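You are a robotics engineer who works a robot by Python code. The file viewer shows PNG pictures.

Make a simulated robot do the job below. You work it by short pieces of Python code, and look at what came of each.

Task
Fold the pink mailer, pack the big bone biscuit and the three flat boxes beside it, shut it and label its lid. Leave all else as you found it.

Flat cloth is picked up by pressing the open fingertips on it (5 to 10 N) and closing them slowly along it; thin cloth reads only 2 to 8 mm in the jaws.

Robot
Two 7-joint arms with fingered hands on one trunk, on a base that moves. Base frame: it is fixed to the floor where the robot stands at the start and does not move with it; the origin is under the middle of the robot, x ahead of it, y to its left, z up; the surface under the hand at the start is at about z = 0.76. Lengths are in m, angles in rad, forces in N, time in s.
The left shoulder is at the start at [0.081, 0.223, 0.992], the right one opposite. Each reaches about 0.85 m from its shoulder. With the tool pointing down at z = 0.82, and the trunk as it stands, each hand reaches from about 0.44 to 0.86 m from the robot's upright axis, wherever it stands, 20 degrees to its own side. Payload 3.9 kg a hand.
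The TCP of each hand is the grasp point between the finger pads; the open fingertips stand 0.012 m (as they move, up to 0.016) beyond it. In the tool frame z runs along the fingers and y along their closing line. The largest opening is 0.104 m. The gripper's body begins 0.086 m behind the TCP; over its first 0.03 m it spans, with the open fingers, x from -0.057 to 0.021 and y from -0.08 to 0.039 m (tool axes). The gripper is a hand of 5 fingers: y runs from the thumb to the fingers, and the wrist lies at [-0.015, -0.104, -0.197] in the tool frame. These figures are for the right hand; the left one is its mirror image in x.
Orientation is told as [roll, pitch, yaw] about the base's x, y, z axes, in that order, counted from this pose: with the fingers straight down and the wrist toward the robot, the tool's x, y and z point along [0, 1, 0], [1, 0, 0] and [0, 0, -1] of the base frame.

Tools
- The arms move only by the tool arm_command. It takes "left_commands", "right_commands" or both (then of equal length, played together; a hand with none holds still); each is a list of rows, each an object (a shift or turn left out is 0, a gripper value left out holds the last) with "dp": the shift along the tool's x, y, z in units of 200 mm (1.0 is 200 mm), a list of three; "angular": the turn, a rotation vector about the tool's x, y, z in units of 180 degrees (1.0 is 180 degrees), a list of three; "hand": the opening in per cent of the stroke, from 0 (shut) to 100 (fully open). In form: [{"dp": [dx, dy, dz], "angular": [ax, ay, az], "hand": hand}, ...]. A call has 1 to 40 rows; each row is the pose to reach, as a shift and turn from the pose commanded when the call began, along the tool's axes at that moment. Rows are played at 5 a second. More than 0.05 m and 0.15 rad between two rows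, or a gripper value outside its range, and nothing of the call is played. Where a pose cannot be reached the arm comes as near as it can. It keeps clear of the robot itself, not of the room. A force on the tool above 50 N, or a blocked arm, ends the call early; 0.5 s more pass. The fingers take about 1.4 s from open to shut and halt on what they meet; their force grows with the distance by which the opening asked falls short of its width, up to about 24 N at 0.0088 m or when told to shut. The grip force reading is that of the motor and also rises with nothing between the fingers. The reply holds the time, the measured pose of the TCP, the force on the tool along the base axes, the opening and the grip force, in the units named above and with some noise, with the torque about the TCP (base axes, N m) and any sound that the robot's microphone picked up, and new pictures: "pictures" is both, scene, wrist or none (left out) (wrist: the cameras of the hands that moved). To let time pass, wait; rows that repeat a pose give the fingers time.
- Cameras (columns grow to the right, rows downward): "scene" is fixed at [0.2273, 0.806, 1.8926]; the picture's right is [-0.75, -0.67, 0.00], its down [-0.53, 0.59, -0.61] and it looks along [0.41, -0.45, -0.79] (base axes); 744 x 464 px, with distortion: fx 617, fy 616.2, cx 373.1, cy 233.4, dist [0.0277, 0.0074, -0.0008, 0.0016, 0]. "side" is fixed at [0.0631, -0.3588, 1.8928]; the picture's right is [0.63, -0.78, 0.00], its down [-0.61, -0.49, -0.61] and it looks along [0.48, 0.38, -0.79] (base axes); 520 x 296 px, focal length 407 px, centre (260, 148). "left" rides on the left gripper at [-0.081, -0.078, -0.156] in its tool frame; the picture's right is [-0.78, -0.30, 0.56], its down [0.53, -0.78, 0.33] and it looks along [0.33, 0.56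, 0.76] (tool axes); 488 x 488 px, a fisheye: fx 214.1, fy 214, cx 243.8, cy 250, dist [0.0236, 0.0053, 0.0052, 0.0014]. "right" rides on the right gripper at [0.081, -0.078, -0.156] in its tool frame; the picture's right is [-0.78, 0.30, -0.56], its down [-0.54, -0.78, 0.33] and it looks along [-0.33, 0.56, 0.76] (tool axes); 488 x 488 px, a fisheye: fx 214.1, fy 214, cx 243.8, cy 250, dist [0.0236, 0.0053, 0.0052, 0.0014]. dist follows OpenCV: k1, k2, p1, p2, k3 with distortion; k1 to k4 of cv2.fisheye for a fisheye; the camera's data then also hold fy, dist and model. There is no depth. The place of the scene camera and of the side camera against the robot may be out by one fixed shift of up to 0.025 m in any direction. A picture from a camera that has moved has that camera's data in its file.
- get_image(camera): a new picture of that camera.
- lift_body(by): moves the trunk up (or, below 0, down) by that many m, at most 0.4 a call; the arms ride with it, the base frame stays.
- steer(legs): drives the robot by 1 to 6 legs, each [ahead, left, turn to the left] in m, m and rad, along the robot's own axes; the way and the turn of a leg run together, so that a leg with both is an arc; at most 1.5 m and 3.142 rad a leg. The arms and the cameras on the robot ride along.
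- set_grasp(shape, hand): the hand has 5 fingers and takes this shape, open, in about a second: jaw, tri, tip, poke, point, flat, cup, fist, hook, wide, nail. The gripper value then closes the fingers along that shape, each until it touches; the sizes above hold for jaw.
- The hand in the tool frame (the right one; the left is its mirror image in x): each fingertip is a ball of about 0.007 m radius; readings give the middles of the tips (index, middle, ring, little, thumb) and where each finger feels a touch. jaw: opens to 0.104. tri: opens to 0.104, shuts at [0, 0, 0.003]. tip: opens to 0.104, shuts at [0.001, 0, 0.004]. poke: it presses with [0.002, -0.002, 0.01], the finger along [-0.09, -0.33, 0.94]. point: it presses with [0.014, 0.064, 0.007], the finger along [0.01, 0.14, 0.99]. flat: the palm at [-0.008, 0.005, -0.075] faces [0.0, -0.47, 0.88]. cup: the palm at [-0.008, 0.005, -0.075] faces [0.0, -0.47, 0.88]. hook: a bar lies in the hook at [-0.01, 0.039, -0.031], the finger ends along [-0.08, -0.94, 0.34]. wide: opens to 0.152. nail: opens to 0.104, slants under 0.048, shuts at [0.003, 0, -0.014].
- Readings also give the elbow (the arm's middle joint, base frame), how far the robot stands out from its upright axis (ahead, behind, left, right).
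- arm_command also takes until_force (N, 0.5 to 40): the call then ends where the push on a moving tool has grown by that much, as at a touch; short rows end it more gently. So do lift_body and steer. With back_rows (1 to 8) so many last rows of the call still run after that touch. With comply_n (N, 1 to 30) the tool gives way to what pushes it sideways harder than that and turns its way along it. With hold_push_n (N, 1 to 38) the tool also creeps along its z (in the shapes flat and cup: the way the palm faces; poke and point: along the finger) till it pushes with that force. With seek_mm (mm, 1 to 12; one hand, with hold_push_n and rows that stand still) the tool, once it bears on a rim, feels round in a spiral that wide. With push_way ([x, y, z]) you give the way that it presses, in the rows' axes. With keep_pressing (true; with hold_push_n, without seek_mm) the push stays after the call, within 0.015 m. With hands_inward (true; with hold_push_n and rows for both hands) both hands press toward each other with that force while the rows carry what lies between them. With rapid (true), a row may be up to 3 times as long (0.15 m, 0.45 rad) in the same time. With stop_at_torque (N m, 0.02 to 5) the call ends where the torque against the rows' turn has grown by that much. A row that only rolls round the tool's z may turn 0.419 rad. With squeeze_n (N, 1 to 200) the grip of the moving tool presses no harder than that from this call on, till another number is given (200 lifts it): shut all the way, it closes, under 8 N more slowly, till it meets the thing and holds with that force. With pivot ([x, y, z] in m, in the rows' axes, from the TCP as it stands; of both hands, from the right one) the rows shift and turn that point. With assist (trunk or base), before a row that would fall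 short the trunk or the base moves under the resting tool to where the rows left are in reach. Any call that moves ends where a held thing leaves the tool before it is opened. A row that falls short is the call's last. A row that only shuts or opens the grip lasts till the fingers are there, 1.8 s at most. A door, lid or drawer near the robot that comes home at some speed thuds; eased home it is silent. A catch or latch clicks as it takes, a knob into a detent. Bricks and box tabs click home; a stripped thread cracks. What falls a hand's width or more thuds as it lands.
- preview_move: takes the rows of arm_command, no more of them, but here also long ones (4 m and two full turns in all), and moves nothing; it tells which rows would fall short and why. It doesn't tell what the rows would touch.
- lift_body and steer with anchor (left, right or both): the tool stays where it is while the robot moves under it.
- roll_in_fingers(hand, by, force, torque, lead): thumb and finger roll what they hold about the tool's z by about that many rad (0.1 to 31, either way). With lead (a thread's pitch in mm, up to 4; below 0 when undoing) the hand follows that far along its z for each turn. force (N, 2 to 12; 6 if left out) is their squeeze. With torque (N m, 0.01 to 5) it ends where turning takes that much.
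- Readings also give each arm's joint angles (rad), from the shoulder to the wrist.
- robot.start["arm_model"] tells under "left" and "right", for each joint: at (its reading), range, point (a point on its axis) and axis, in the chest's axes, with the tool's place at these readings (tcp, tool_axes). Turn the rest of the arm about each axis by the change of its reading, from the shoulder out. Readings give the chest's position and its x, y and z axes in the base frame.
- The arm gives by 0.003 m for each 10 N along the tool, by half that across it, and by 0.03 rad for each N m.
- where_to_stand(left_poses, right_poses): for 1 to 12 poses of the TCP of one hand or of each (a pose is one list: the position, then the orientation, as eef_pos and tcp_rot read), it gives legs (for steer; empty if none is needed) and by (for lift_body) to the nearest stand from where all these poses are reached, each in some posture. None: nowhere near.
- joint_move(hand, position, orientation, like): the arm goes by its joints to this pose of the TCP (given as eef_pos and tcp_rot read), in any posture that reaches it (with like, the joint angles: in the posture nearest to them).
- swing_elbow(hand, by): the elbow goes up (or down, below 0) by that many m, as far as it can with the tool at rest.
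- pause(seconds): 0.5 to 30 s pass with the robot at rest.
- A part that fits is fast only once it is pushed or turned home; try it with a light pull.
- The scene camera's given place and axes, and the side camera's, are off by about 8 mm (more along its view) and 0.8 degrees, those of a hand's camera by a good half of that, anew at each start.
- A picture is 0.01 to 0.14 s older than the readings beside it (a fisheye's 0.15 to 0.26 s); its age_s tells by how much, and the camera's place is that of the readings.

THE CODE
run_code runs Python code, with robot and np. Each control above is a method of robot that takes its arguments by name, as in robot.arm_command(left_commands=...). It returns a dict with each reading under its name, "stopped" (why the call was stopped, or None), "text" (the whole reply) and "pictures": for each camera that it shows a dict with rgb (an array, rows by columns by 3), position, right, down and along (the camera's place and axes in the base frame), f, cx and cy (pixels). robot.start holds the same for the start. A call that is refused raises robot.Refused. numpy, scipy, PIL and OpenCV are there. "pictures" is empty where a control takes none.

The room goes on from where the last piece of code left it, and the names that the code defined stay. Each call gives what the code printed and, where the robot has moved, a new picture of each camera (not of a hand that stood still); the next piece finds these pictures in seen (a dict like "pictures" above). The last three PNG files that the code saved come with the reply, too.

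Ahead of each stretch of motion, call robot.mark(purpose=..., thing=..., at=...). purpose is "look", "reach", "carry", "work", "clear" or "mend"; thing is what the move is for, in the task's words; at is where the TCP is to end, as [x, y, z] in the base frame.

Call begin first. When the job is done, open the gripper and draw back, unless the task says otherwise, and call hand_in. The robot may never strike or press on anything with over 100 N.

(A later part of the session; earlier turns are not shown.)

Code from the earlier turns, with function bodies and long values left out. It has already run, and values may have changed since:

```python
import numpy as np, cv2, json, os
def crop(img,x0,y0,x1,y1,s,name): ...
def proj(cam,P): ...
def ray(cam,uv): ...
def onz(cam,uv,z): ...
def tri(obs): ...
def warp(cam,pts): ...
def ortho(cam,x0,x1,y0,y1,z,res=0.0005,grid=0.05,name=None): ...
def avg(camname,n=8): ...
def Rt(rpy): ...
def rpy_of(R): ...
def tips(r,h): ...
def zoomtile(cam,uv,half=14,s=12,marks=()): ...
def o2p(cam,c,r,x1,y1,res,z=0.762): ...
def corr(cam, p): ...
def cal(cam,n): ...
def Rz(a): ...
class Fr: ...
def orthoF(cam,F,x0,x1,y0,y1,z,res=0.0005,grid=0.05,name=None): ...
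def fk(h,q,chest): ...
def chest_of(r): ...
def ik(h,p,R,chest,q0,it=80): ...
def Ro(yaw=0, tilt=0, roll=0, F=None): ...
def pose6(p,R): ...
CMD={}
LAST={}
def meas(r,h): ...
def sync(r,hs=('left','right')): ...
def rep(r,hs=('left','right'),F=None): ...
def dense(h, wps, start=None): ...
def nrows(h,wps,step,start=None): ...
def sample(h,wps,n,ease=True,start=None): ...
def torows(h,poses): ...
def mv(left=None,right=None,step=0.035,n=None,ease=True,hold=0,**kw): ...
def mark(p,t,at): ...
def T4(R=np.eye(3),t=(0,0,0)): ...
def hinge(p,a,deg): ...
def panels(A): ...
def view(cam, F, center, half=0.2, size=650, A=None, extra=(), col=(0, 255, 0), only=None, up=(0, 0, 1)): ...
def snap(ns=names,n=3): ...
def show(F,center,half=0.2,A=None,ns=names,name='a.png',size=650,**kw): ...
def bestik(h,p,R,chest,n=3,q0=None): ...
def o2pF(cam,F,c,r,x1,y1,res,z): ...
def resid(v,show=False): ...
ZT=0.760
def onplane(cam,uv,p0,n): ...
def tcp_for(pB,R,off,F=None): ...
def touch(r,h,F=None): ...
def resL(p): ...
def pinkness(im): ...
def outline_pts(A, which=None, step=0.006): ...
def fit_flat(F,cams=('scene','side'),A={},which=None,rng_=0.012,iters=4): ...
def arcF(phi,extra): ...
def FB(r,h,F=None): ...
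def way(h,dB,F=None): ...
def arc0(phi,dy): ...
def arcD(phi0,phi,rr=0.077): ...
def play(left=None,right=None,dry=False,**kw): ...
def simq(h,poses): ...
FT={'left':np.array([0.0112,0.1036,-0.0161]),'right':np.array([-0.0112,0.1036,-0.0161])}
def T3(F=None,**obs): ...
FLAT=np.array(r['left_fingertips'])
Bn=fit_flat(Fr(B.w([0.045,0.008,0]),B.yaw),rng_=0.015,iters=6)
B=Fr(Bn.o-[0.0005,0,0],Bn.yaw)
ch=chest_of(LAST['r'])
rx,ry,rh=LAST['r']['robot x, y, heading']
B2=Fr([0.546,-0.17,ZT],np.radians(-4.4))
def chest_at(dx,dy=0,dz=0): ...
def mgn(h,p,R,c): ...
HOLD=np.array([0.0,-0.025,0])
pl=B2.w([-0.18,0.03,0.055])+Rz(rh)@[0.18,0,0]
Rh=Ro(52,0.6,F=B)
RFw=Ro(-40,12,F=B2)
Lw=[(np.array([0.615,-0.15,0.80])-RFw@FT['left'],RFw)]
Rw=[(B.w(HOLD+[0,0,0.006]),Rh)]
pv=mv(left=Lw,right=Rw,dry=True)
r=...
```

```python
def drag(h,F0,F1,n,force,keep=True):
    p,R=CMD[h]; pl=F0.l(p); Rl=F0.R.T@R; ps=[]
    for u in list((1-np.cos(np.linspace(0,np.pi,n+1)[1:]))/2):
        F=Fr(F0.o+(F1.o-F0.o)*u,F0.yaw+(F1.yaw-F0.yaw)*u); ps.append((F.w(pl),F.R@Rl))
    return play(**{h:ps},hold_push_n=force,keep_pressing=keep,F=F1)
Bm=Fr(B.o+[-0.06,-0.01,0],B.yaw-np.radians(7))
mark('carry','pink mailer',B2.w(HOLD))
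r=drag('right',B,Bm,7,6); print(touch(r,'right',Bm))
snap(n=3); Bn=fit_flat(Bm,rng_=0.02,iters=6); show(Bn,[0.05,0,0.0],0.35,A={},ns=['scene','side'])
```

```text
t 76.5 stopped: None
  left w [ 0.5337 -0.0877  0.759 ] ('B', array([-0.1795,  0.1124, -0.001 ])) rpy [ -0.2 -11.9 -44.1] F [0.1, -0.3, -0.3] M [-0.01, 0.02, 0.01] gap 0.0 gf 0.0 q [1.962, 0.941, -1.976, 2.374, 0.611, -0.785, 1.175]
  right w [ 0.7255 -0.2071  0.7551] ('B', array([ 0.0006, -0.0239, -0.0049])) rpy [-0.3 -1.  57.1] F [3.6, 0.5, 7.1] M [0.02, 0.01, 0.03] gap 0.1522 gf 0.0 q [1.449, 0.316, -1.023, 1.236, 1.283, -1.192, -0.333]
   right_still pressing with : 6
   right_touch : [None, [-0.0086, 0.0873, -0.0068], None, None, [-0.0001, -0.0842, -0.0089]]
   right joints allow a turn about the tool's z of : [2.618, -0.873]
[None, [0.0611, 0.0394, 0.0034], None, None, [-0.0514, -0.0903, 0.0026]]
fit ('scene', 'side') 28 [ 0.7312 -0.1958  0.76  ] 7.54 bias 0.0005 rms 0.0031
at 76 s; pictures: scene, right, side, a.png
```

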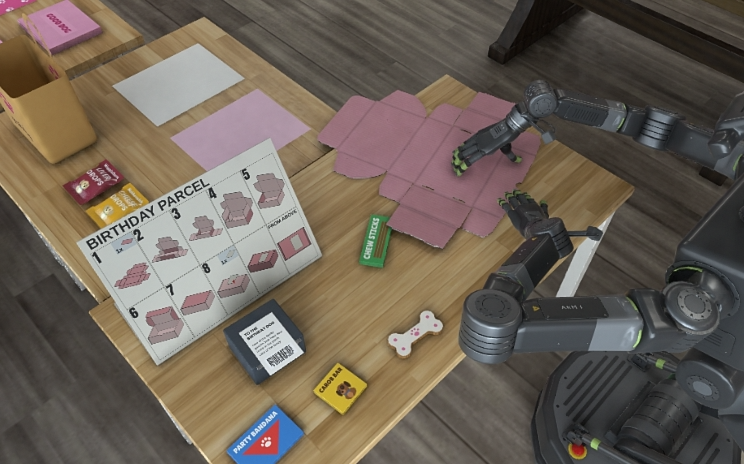

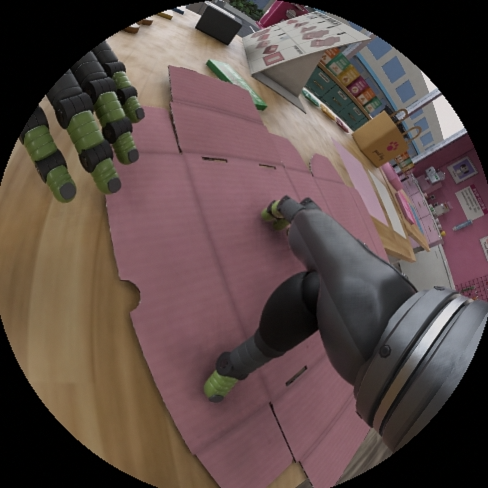

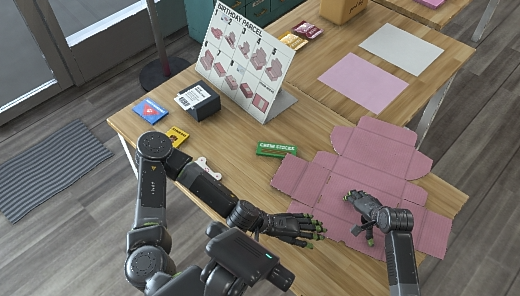

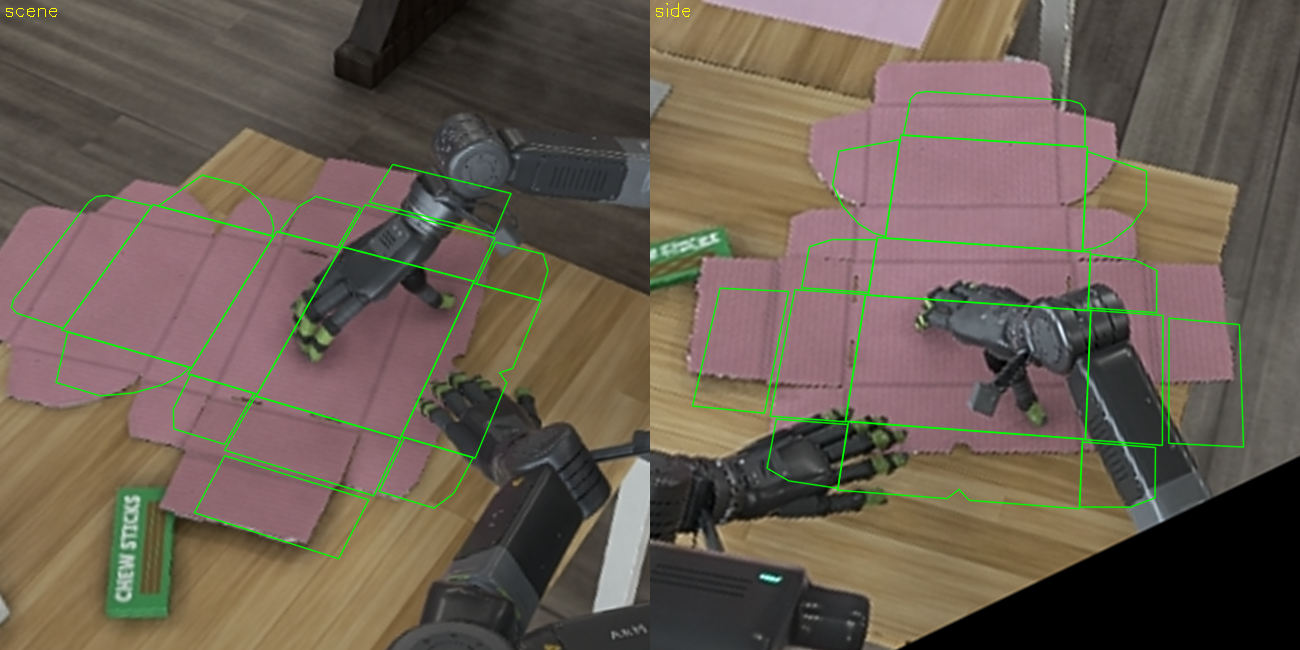

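```python
B=fit_flat(B); B=Fr(B.o-[0.0005,0,0],B.yaw)
B3=Fr([0.545,-0.175,ZT],np.radians(12))
chl=(Rz(rh).T@(ch[0]-[rx,ry,0]),Rz(rh).T@ch[1])
def chest_st(x,y,hd,dz=0): return (Rz(hd)@chl[0]+[x,y,dz],Rz(hd)@chl[1])
for D,lat,dz in ((0.64,0,0),(0.68,0,0),(0.68,-0.06,0),(0.64,-0.06,0.06),(0.64,0,0.06),(0.6,-0.06,0.1)):
    s=B3.w([-D,lat,0]); c=chest_st(s[0],s[1],B3.yaw,dz); print('D',D,lat,dz,s[:2])
    for yw in (-30,-42):
        print('  front',yw,[mgn('left',tcp_for(p,Ro(yw,t,F=B3),FT['left'],B3),Ro(yw,t,F=B3),c) for p,t in (([-0.175,0.04,-0.015],15),([-0.135,0.04,-0.012],15),([-0.085,0.04,0.06],5),([-0.04,0.04,0.05],-8))])
    print('  hold',[mgn('right',B3.w([0.01,-0.03,0.01]),Ro(y,0,F=B3),c) for y in (45,60,75)],'back',[mgn('left',tcp_for([0.16,0.09,0.012],Ro(y,12,F=B3),FT['left'],B3),Ro(y,12,F=B3),c) for y in (-50,-65,-80)])
    print('  pinch',[mgn('right',F.w([-0.055,-0.268,0.0]),Ro(y,85,F=F),c) for F in (B,B3) for y in (15,30)])
```

```text
fit ('scene', 'side') 460 [ 0.7815 -0.1742  0.76  ] 12.13 bias -0.0007 rms 0.0016
D 0.64 0 0 [-0.081  -0.3081]
  front -30 ['X40', '0.04/0.81', '0.18/0.91', '0.49/0.96']
  front -42 ['0.01/0.84', '0.12/0.84', '0.26/0.89', '0.56/0.95']
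  hold ['0.78/0.90', '0.76/0.90', '0.71/0.91'] back ['0.88/0.87', '0.28/0.92', 'X62']
  pinch ['X13', 'X49', '0.52/0.67', '0.93/0.71']
D 0.68 0 0 [-0.1201 -0.3164]
  front -30 ['0.05/0.81', '0.16/0.82', '0.32/0.90', '0.64/0.96']
  front -42 ['0.13/0.83', '0.25/0.83', '0.40/0.89', '0.67/0.94']
  hold ['0.69/0.91', '0.65/0.92', '0.58/0.93'] back ['0.60/0.89', 'X40', 'X103']
  pinch ['X53', 'X87', '0.55/0.67', '0.97/0.72']
D 0.68 -0.06 0 [-0.1077 -0.3751]
  front -30 ['0.03/0.85', '0.15/0.85', '0.29/0.90', '0.61/0.95']
  front -42 ['0.14/0.88', '0.26/0.87', '0.41/0.90', '0.67/0.94']
  hold ['0.55/0.92', '0.51/0.92', '0.43/0.94'] back ['0.48/0.90', 'X50', 'X115']
  pinch ['X37', 'X73', '0.45/0.67', '0.81/0.70']
D 0.64 -0.06 0.06 [-0.0685 -0.3668]
  front -30 ['0.06/0.90', '0.15/0.89', '0.18/0.93', '0.46/0.97']
  front -42 ['0.15/0.93', '0.25/0.92', '0.29/0.94', '0.54/0.96']
  hold ['0.63/0.93', '0.61/0.94', '0.55/0.95'] back ['0.80/0.91', 'X21', 'X84']
  pinch ['X33', 'X65', '0.43/0.72', '0.73/0.74']
D 0.64 0 0.06 [-0.081  -0.3081]
  front -30 ['0.08/0.84', '0.17/0.85', '0.21/0.92', '0.49/0.97']
  front -42 ['0.14/0.88', '0.24/0.87', '0.29/0.92', '0.56/0.96']
  hold ['0.77/0.93', '0.75/0.93', '0.69/0.94'] back ['0.84/0.91', 'X17', 'X71']
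  pinch ['X47', 'X87', '0.50/0.72', '0.86/0.76']
D 0.6 -0.06 0.1 [-0.0294 -0.3584]
  front -30 ['0.09/0.93', '0.16/0.92', '0.10/0.96', '0.33/0.98']
  front -42 ['0.17/0.96', '0.24/0.95', '0.19/0.97', '0.41/0.98']
  hold ['0.69/0.94', '0.68/0.95', '0.64/0.95'] back ['1.00/0.93', '0.39/0.96', 'X58']
  pinch ['X25', 'X59', '0.42/0.76', '0.66/0.77']
at 76 s; pictures: none, as the robot has not moved
```

```python
RPn=Ro(28,88,F=B); PC=np.array([-0.058,-0.2665,0.001])
p,R=CMD['right']
W1=[(p+[0,-0.01,0.04],R),(B.w([-0.07,-0.14,0.085]),Ro(42,20,F=B))]
mark('mend','pink mailer',B.w(PC))
r=mv(right=W1,quiet=True)
r=robot.set_grasp(shape='jaw',hand='right'); sync(r,('right',))
fw=B.R.T@RPn[:,2]
W2=[(B.w([-0.11,-0.27,0.085]),Ro(33,58,F=B),50),(B.w(PC-0.06*fw+[0,-0.01,0.005]),RPn,50),(B.w(PC-0.02*fw),RPn,50),(B.w(PC),RPn,50)]
pv=mv(right=W2,dry=True)
if pv['text'].startswith('every'):
    r=mv(right=W2,step=0.03,F=B); print(B.l(tips(r,'right')),r['right_elbow'])
    snap(n=3); show(B,PC,{'scene':0.12,'side':0.12,'left':0.12,'right':0.07},A={})
```

```text
PREVIEW 15 rows: every row is in reach
right fingertips at the last pose, as now bent (base frame): [[0.778, -0.439, 0.823], [0.79, -0.452, 0.827], [0.797, -0.466, 0.827], [0.792, -0.492, 0.825], [0.778, -0.446, 0.704]]
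t 84.0 stopped: None
  left w [ 0.5347 -0.0882  0.7583] ('B', array([-0.2227,  0.1358, -0.0017])) rpy [ -0.1 -11.8 -44.1] F [-0.8, -0.2, 0.2] M [-0.01, 0.01, -0.02] gap 0.0961 gf 0.0 q [1.967, 0.941, -1.974, 2.377, 0.614, -0.787, 1.175]
  right w [ 0.78   -0.4468  0.7638] ('B', array([-0.0582, -0.2663,  0.0038])) rpy [-10.3 -88.4  50.8] F [-0.4, -0.4, -0.1] M [-0.02, -0.01, 0.02] gap 0.052 gf 0.0 q [1.072, 0.265, 0.173, 0.374, 2.363, -1.433, -2.128]
   right joints allow a turn about the tool's z of : [1.745, 0.0]
[[-0.057  -0.2589  0.0369]
 [-0.0482 -0.274   0.0369]
 [-0.045  -0.2899  0.0381]
 [-0.0475 -0.3087  0.0398]
 [-0.0564 -0.2655 -0.0298]] [0.3794, -0.4795, 0.7916]
at 84 s; pictures: scene, right, left, side, a.png
```

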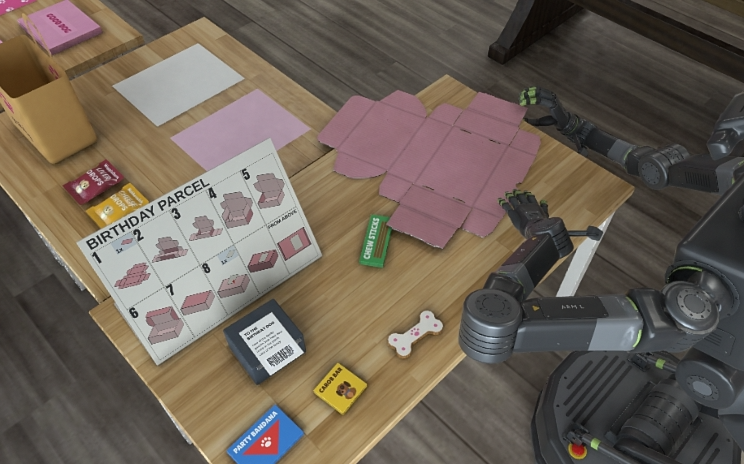

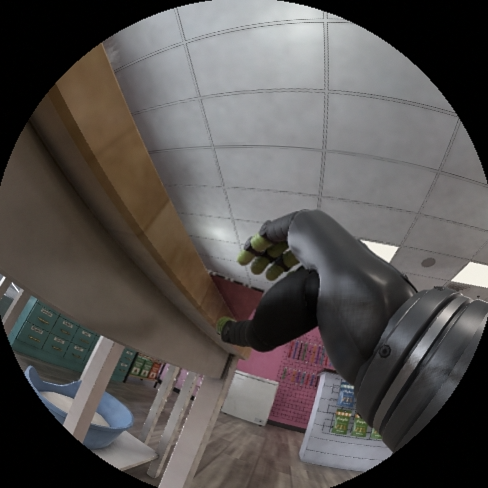

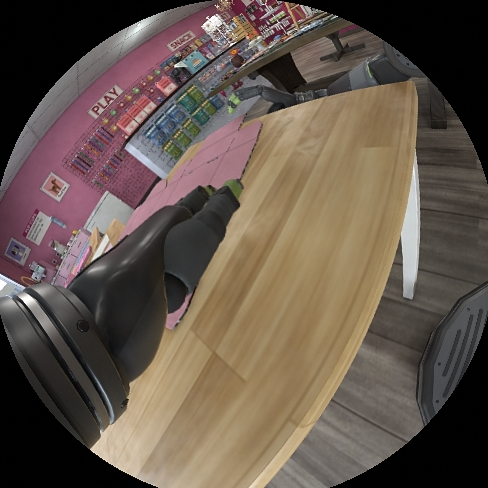

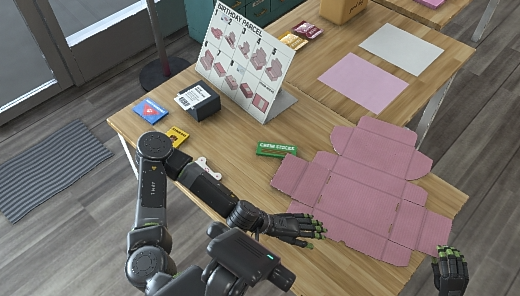

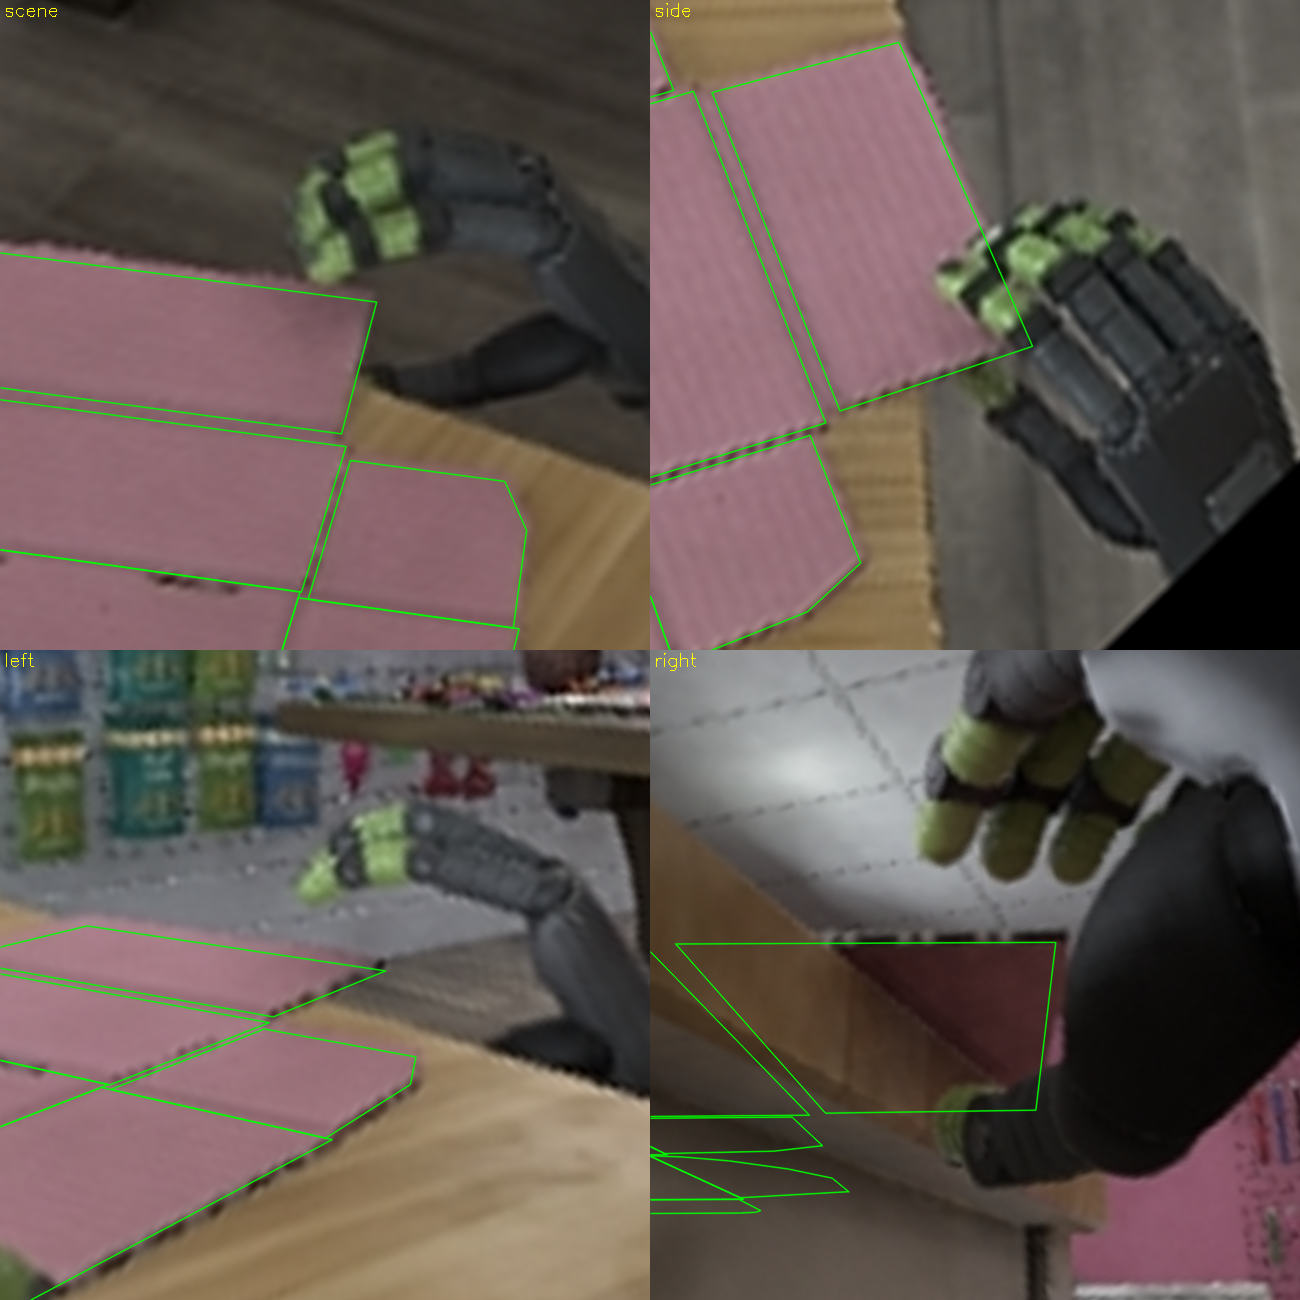

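```python
p,R=CMD['right']
r=play(right=[(p,R,0)],quiet=True); print(r['right_finger_gap'],r['right_finger_force'],touch(r,'right'),r['right_contact_force'])
mark('carry','pink mailer',B3.w(PC))
d=B3.o-B.o
r=mv(right=[(p+d*0.38+[0,0,0.002],R)],n=7,F=B); print(touch(r,'right'))
snap(n=3); Bn=fit_flat(Fr(B.o+d*0.38,B.yaw),rng_=0.025,iters=7); show(Bn,[0.05,0,0.0],0.35,A={},ns=['scene','side'])
```

```text
0.0 23.7 [[-0.0572, -0.2595, 0.0043], [-0.0506, -0.2748, 0.005], [-0.0452, -0.2876, 0.0045], None, [-0.0556, -0.2657, 0.0016]] [0.6, 0.2, -0.1]
t 88.5 stopped: None
  left w [ 0.5348 -0.0883  0.7583] ('B', array([-0.2227,  0.1357, -0.0017])) rpy [ -0.1 -11.8 -44.1] F [-0.4, 0.0, 0.4] M [-0.03, -0.03, 0.0] gap 0.0961 gf 0.0 q [1.967, 0.941, -1.974, 2.375, 0.616, -0.787, 1.173]
  right w [ 0.6876 -0.447   0.7673] ('B', array([-0.1486, -0.2471,  0.0073])) rpy [ -8.8 -88.2  48.9] F [-1.1, -0.5, -1.5] M [0.0, -0.03, -0.09] gap 0.0 gf 24.3 q [0.611, 0.281, 0.202, 1.115, 2.445, -1.204, -1.913]
   right_touch : [[0.0051, 0.0018, 0.0038], [-0.0101, 0.0005, 0.0041], [-0.0244, 0.0003, 0.0015], None, [0.0006, -0.0012, 0.0019]]
   right joints allow a turn about the tool's z of : [1.745, -1.571]
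[[-0.1476, -0.2408, 0.009], [-0.1403, -0.2541, 0.0077], [-0.1359, -0.268, 0.0077], None, [-0.1473, -0.2457, 0.006]]
fit ('scene', 'side') 495 [ 0.7075 -0.1761  0.76  ] 9.03 bias -0.0008 rms 0.002
at 88 s; pictures: scene, right, side, a.png
```

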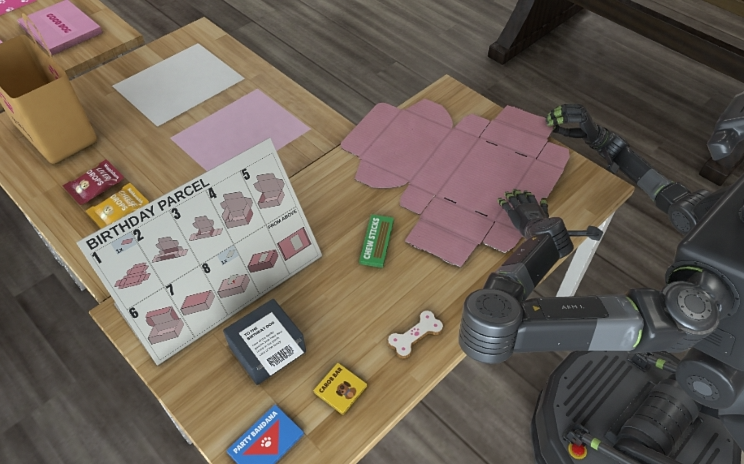

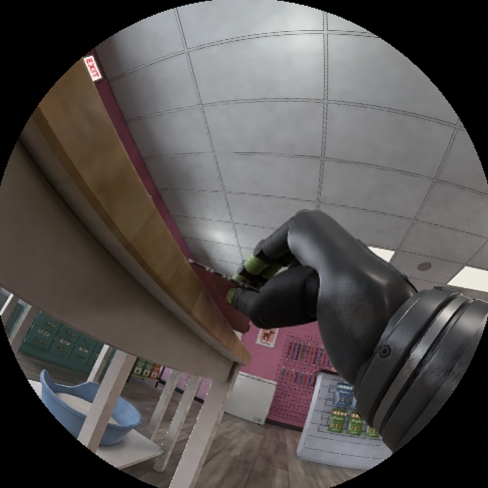

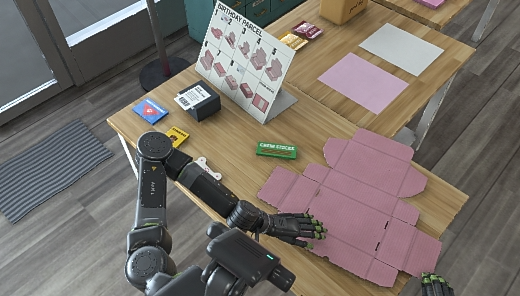

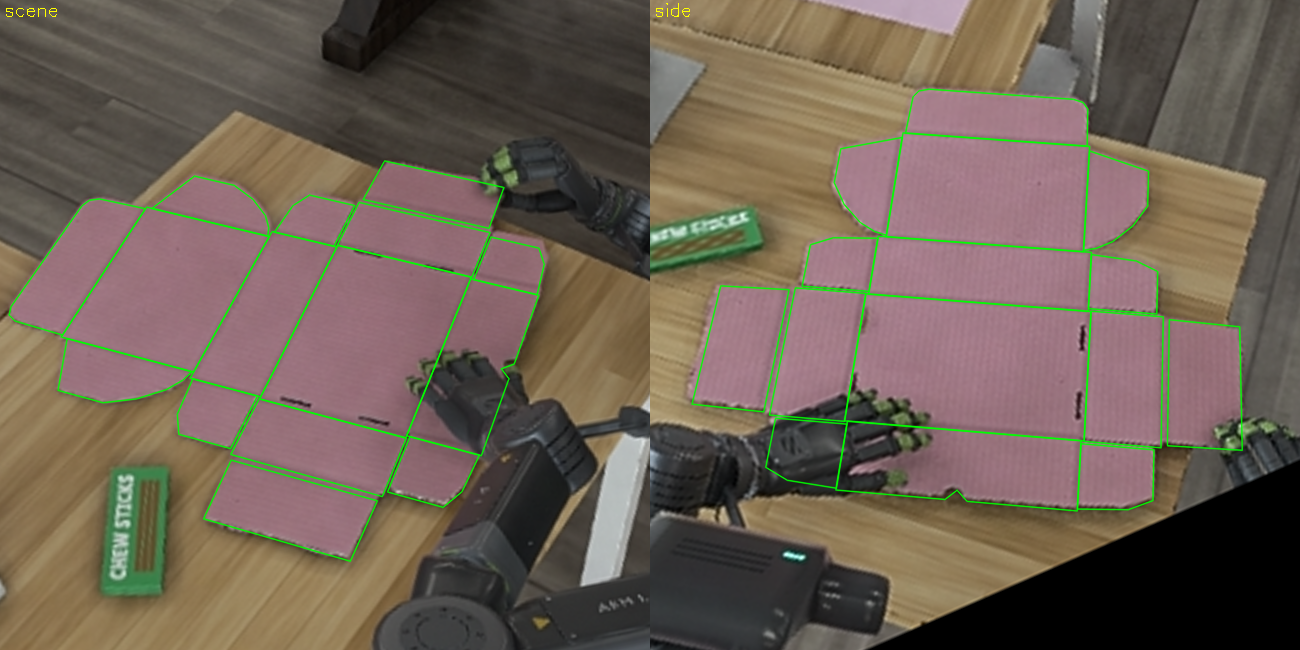

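```python
B=Bn; p,R=CMD['right']; pl=B.l(p); print(pl)
pe=B3.w(pl); Re=Rz(np.radians(6.5))@R
pv=mv(right=[(pe,Re)],n=10,dry=True)
if pv['text'].startswith('every'):
    r=mv(right=[(pe,Re)],n=10,F=B3); print(r['right_elbow'])
    snap(n=3); Bn=fit_flat(B3,rng_=0.025,iters=7); show(Bn,[0.0,0,0.0],0.35,A={})
    print(Bn.l([0.4109,-0.3963,0.76]),Bn.l([0.4109+0.075*0.6,0.2037,0.76]))
```

```text
[-0.0595 -0.265   0.0058]
PREVIEW 10 rows: every row is in reach
right fingertips at the last pose, as now bent (base frame): [[0.54, -0.44, 0.772], [0.551, -0.45, 0.771], [0.56, -0.464, 0.768], [0.564, -0.483, 0.771], [0.542, -0.442, 0.76]]
t 91.0 stopped: None
  left w [ 0.5347 -0.0883  0.7583] ('B', array([ 0.008 ,  0.0869, -0.0017])) rpy [ -0.1 -11.8 -44.1] F [-0.2, -0.3, -0.5] M [0.0, 0.03, 0.03] gap 0.0961 gf 0.0 q [1.965, 0.939, -1.976, 2.372, 0.616, -0.784, 1.173]
  right w [ 0.5402 -0.4458  0.7689] ('B', array([-0.061 , -0.2639,  0.0089])) rpy [ -6.2 -88.2  53. ] F [0.3, 0.0, 0.2] M [-0.06, -0.04, -0.06] gap 0.0 gf 24.4 q [0.204, 0.283, 0.37, 1.555, 2.484, -1.29, -1.73]
   right_touch : [[0.0053, 0.0019, 0.0038], [-0.0085, 0.0009, 0.0031], [-0.0246, -0.0003, 0.0014], None, [0.0005, -0.0016, 0.0028]]
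   right joints allow a turn about the tool's z of : [4.014, -1.92]
[0.1422, -0.4661, 0.674]
fit ('scene', 'side') 406 [ 0.5276 -0.1733  0.76  ] 15.3 bias 0.0001 rms 0.0014
[-0.1714 -0.1843  0.    ] [0.0304 0.3825 0.    ]
at 91 s; pictures: scene, right, side, a.png
```

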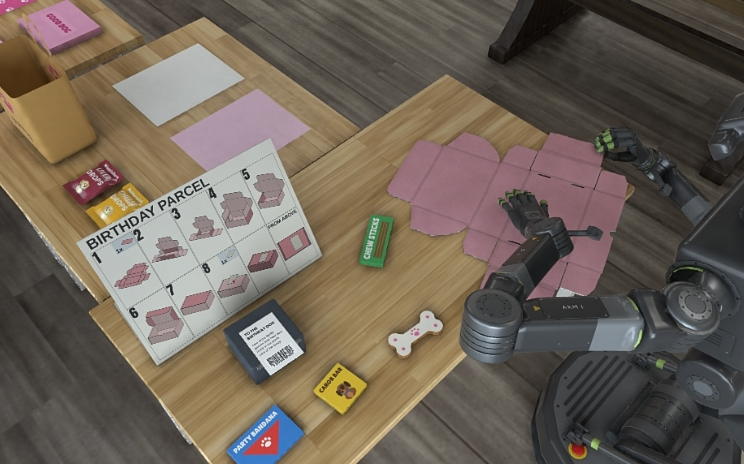

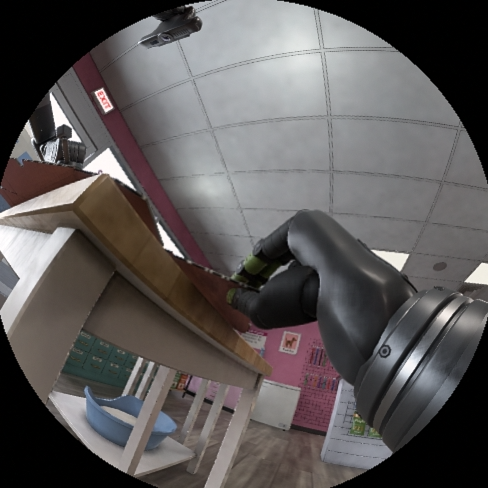

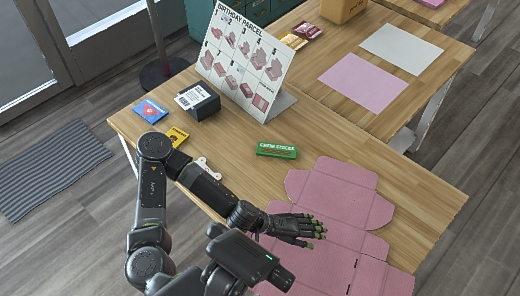

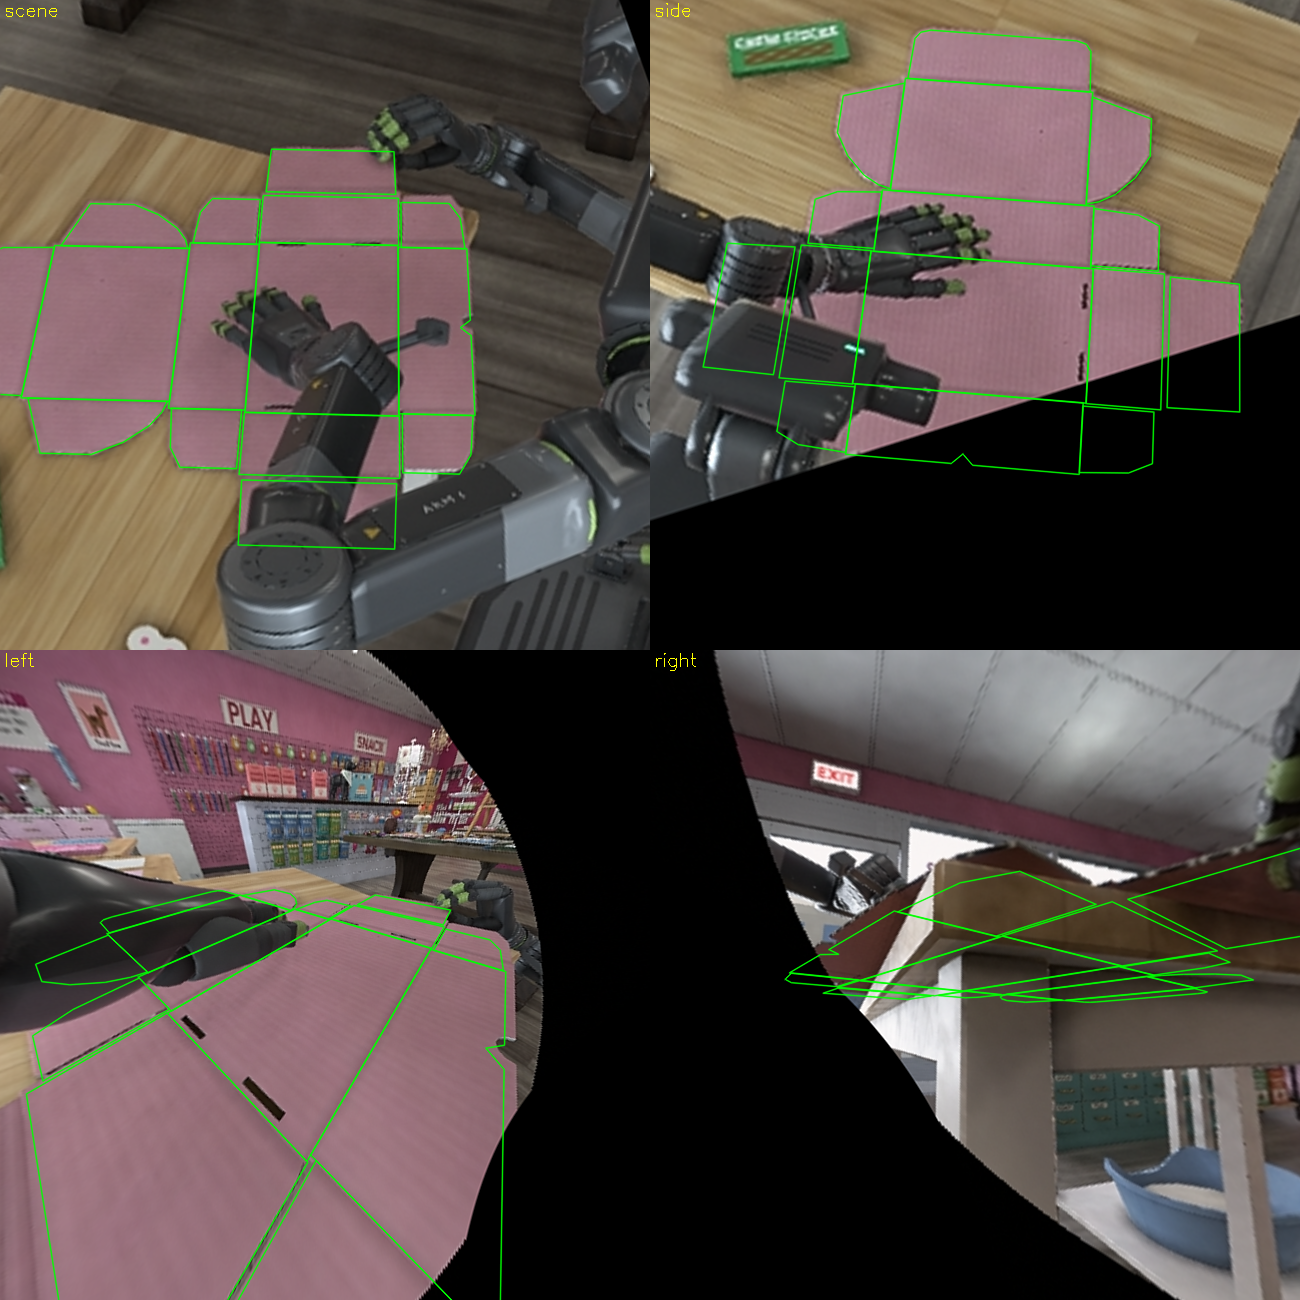

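```python
B=Bn; p,R=CMD['right']
def robF(r=None):
    x,y,hd=(r or LAST['r'])['robot x, y, heading']; return Fr([x,y,0],hd)
def goto(x,y,hd,**kw):
    Fo=robF(); d=Fo.l([x,y,0]); th=hd-Fo.yaw; v=Rz(-th/2)@d/np.sinc(th/2/np.pi)
    r=robot.steer(legs=[[float(v[0]),float(v[1]),float(th)]],**kw); sync(r); print('steer',r['stopped'],r['robot x, y, heading'],(x,y,hd)); return r
Fo=robF(); park=Fo.w([0.665,-0.05,0.85]); Rp=Rz(Fo.yaw)@Ro(52,0)
mark('clear','pink mailer',park)
r=play(right=[(p-[0,0,0.004],R,55)]*3,quiet=True); print(r['right_finger_gap'])
zf=R[:,2]
W=[(p-0.06*zf+[0,-0.01,0],R,55),(p-0.065*zf+[0,0,0.09],Ro(32,62,F=B),55),(np.array([0.62,-0.33,0.87]),Ro(34,25,F=B),30),(park,Rp,30)]
pv=mv(right=W,dry=True)
if pv['text'].startswith('every'):
    r=mv(right=W,F=B)
    s=B.w([-0.665,0,0]); mark('reach','pink mailer',B.w([0,-0.05,0.09]))
    r=goto(s[0],s[1],B.yaw); rep(r,F=B); print(B.l(tips(r,'left')),r['left_elbow'])
    snap(n=3); Bn=fit_flat(B); fit_flat(B,('right',)); show(Bn,[0.0,0,0.0],0.35,A={})
```

```text
0.0565
PREVIEW 19 rows: every row is in reach
right fingertips at the last pose, as now bent (base frame): [[0.757, -0.21, 0.844], [0.769, -0.222, 0.844], [0.782, -0.232, 0.848], [0.796, -0.241, 0.86], [0.712, -0.268, 0.845]]
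t 97.2 stopped: None
  left w [ 0.5346 -0.0878  0.7584] ('B', array([ 0.0293,  0.0806, -0.0016])) rpy [ -0.1 -11.9 -44.1] F [-0.4, -0.5, -0.3] M [0.02, -0.02, 0.01] gap 0.0961 gf 0.1 q [1.963, 0.941, -1.976, 2.375, 0.611, -0.787, 1.176]
  right w [ 0.7384 -0.2407  0.8493] ('B', array([ 0.1856, -0.1207,  0.0893])) rpy [ 0.1  0.1 47.6] F [-0.1, 0.5, -0.6] M [0.0, 0.0, 0.0] gap 0.0328 gf 0.1 q [1.571, 0.321, -0.899, 1.244, 1.218, -1.384, -0.161]
   right joints allow a turn about the tool's z of : [2.443, -0.873]
steer None [-0.1156, -0.3504, 0.268] (np.float64(-0.11384704975128879), np.float64(-0.34877822225730093), np.float64(0.2670867772341296))
t 99.6 stopped: None
  left w [ 0.2931 -0.1481  0.7597] ('B', array([-0.2195,  0.0862, -0.0003])) rpy [ -0.1 -11.9 -24.4] F [-0.1, 0.2, 0.1] M [0.0, 0.0, -0.03] gap 0.0961 gf 0.0 q [1.963, 0.941, -1.976, 2.377, 0.611, -0.787, 1.176]
  right w [ 0.5368 -0.2227  0.8495] ('B', array([-0.0041, -0.0501,  0.0895])) rpy [ 0.1 -0.1 67.4] F [0.5, -0.9, 0.2] M [-0.06, 0.0, -0.03] gap 0.0328 gf 0.0 q [1.569, 0.325, -0.899, 1.248, 1.216, -1.382, -0.159]
[[-0.1586  0.0194  0.0439]
 [-0.1358  0.0313  0.0408]
 [-0.1305  0.0532  0.0431]
 [-0.1322  0.0863  0.0503]
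 [-0.211   0.0254  0.0569]] [0.0356, 0.185, 1.01]
fit ('scene', 'side') 427 [ 0.5268 -0.1704  0.76  ] 15.17 bias -0.0009 rms 0.0012
fit ('right',) 180 [ 0.5253 -0.1753  0.76  ] 15.31 bias 0.001 rms 0.0016
at 100 s; pictures: scene, right, left, side, a.png
```

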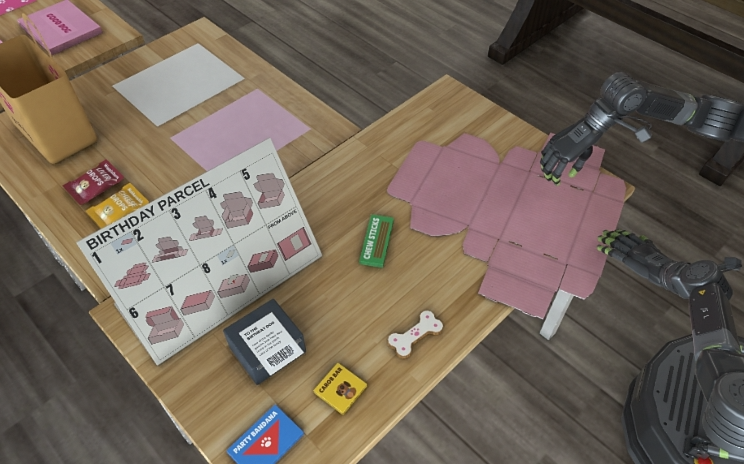

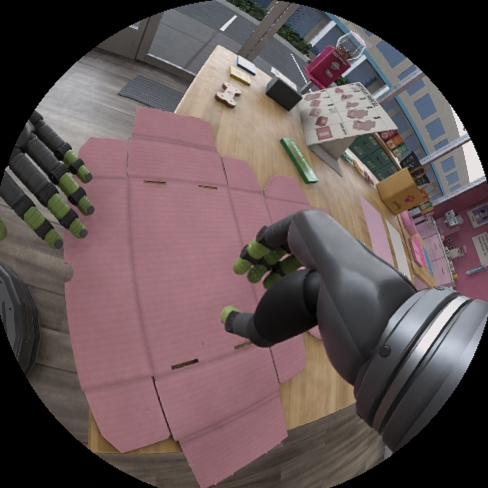

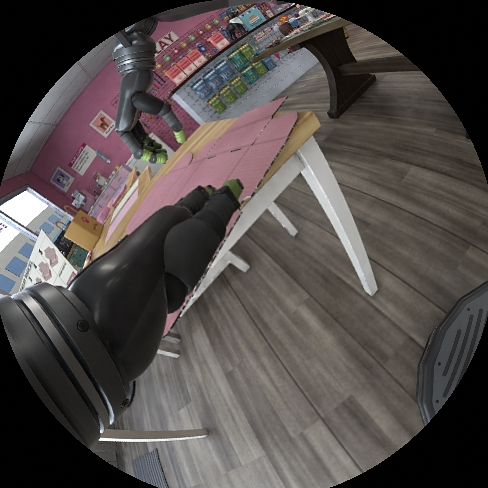

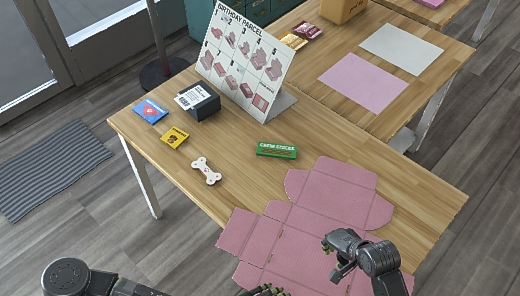

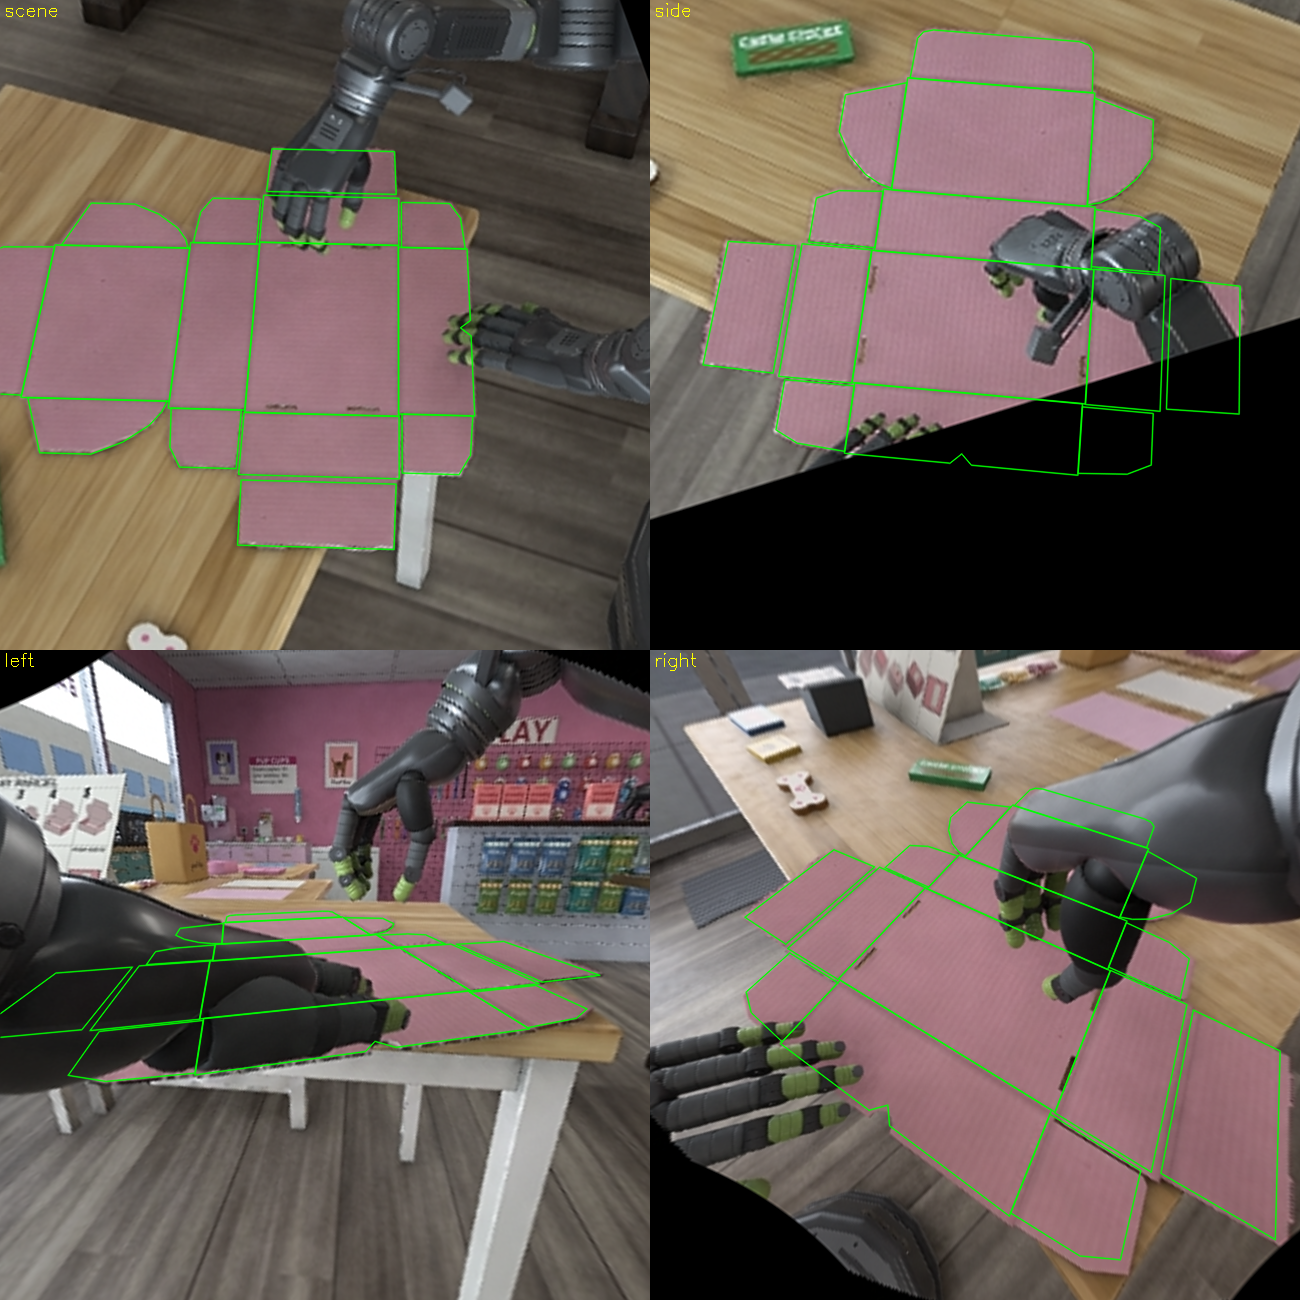

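```python
B=Fr([0.526,-0.1735,ZT],np.radians(15.2))
RING={'left':FLAT[2].copy(),'right':FLAT[2]*[-1,1,1]}
HOLD=np.array([0.015,-0.02,0]); Rh=Ro(52,0,F=B); YF=0.055
RF=Ro(-36,20,F=B)
Lw=[(tcp_for([-0.172,YF+0.01,0.018],Ro(-39,15,F=B),RING['left']),Ro(-39,15,F=B)),(tcp_for([-0.172,YF+0.01,-0.016],Ro(-38,19,F=B),RING['left']),Ro(-38,19,F=B)),(tcp_for([-0.135,YF,-0.019],RF,RING['left']),RF)]
Rw=[(B.w(HOLD+[0,0,0.018]),Rh)]
pv=mv(left=Lw,right=Rw,step=0.02,dry=True)
if pv['text'].startswith('every'):
    mark('reach','pink mailer front wall',Lw[-1][0])
    r=mv(left=Lw,right=Rw,step=0.02,quiet=True)
    r=play(right=[(B.w(HOLD+[0,0,0.0145]),Rh)]*3,hold_push_n=22,keep_pressing=True,F=B); print(B.l(tips(r,'left')),r['left_elbow'])
```

```text
PREVIEW 8 rows: every row is in reach
left fingertips at the last pose, as now bent (base frame): [[0.366, -0.195, 0.741], [0.384, -0.178, 0.74], [0.383, -0.155, 0.741], [0.368, -0.125, 0.745], [0.313, -0.206, 0.748]]
right fingertips at the last pose, as now bent (base frame): [[0.549, -0.166, 0.774], [0.565, -0.172, 0.774], [0.58, -0.178, 0.778], [0.595, -0.183, 0.79], [0.536, -0.211, 0.776]]
t 103.5 stopped: None
  left w [ 0.2938 -0.1548  0.6834] ('B', array([-0.2192,  0.0789, -0.0766])) rpy [  0.1 -19.9 -21.1] F [0.0, -0.3, 0.3] M [0.0, -0.01, -0.03] gap 0.0961 gf 0.1 q [1.56, 0.93, -1.927, 2.32, 0.007, -0.826, 1.426]
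  right w [ 0.5458 -0.1883  0.7735] ('B', array([ 0.0152, -0.0195,  0.0135])) rpy [-0.1  0.1 67.4] F [-2.1, -5.4, 22.4] M [-0.39, 0.18, 0.02] gap 0.0327 gf 5.5 q [1.478, 0.227, -0.939, 1.098, 1.143, -1.236, -0.234]
   left_mean force : [0.23, 0.03, -0.02]
   right_mean force : [-0.51, -2.62, 18.64]
   right_still pressing with : 22
   right_touch : [None, [-0.0079, 0.0191, 0.0112], None, None, [0.0023, -0.0265, 0.0105]]
   right joints allow a turn about the tool's z of : [2.094, -0.698]
[[-0.1601  0.02   -0.0203]
 [-0.1378  0.033  -0.022 ]
 [-0.1314  0.0561 -0.021 ]
 [-0.1384  0.0887 -0.017 ]
 [-0.2139  0.0236 -0.0137]] [0.0317, 0.1819, 0.9299]
at 103 s; pictures: scene, right, left, side
```

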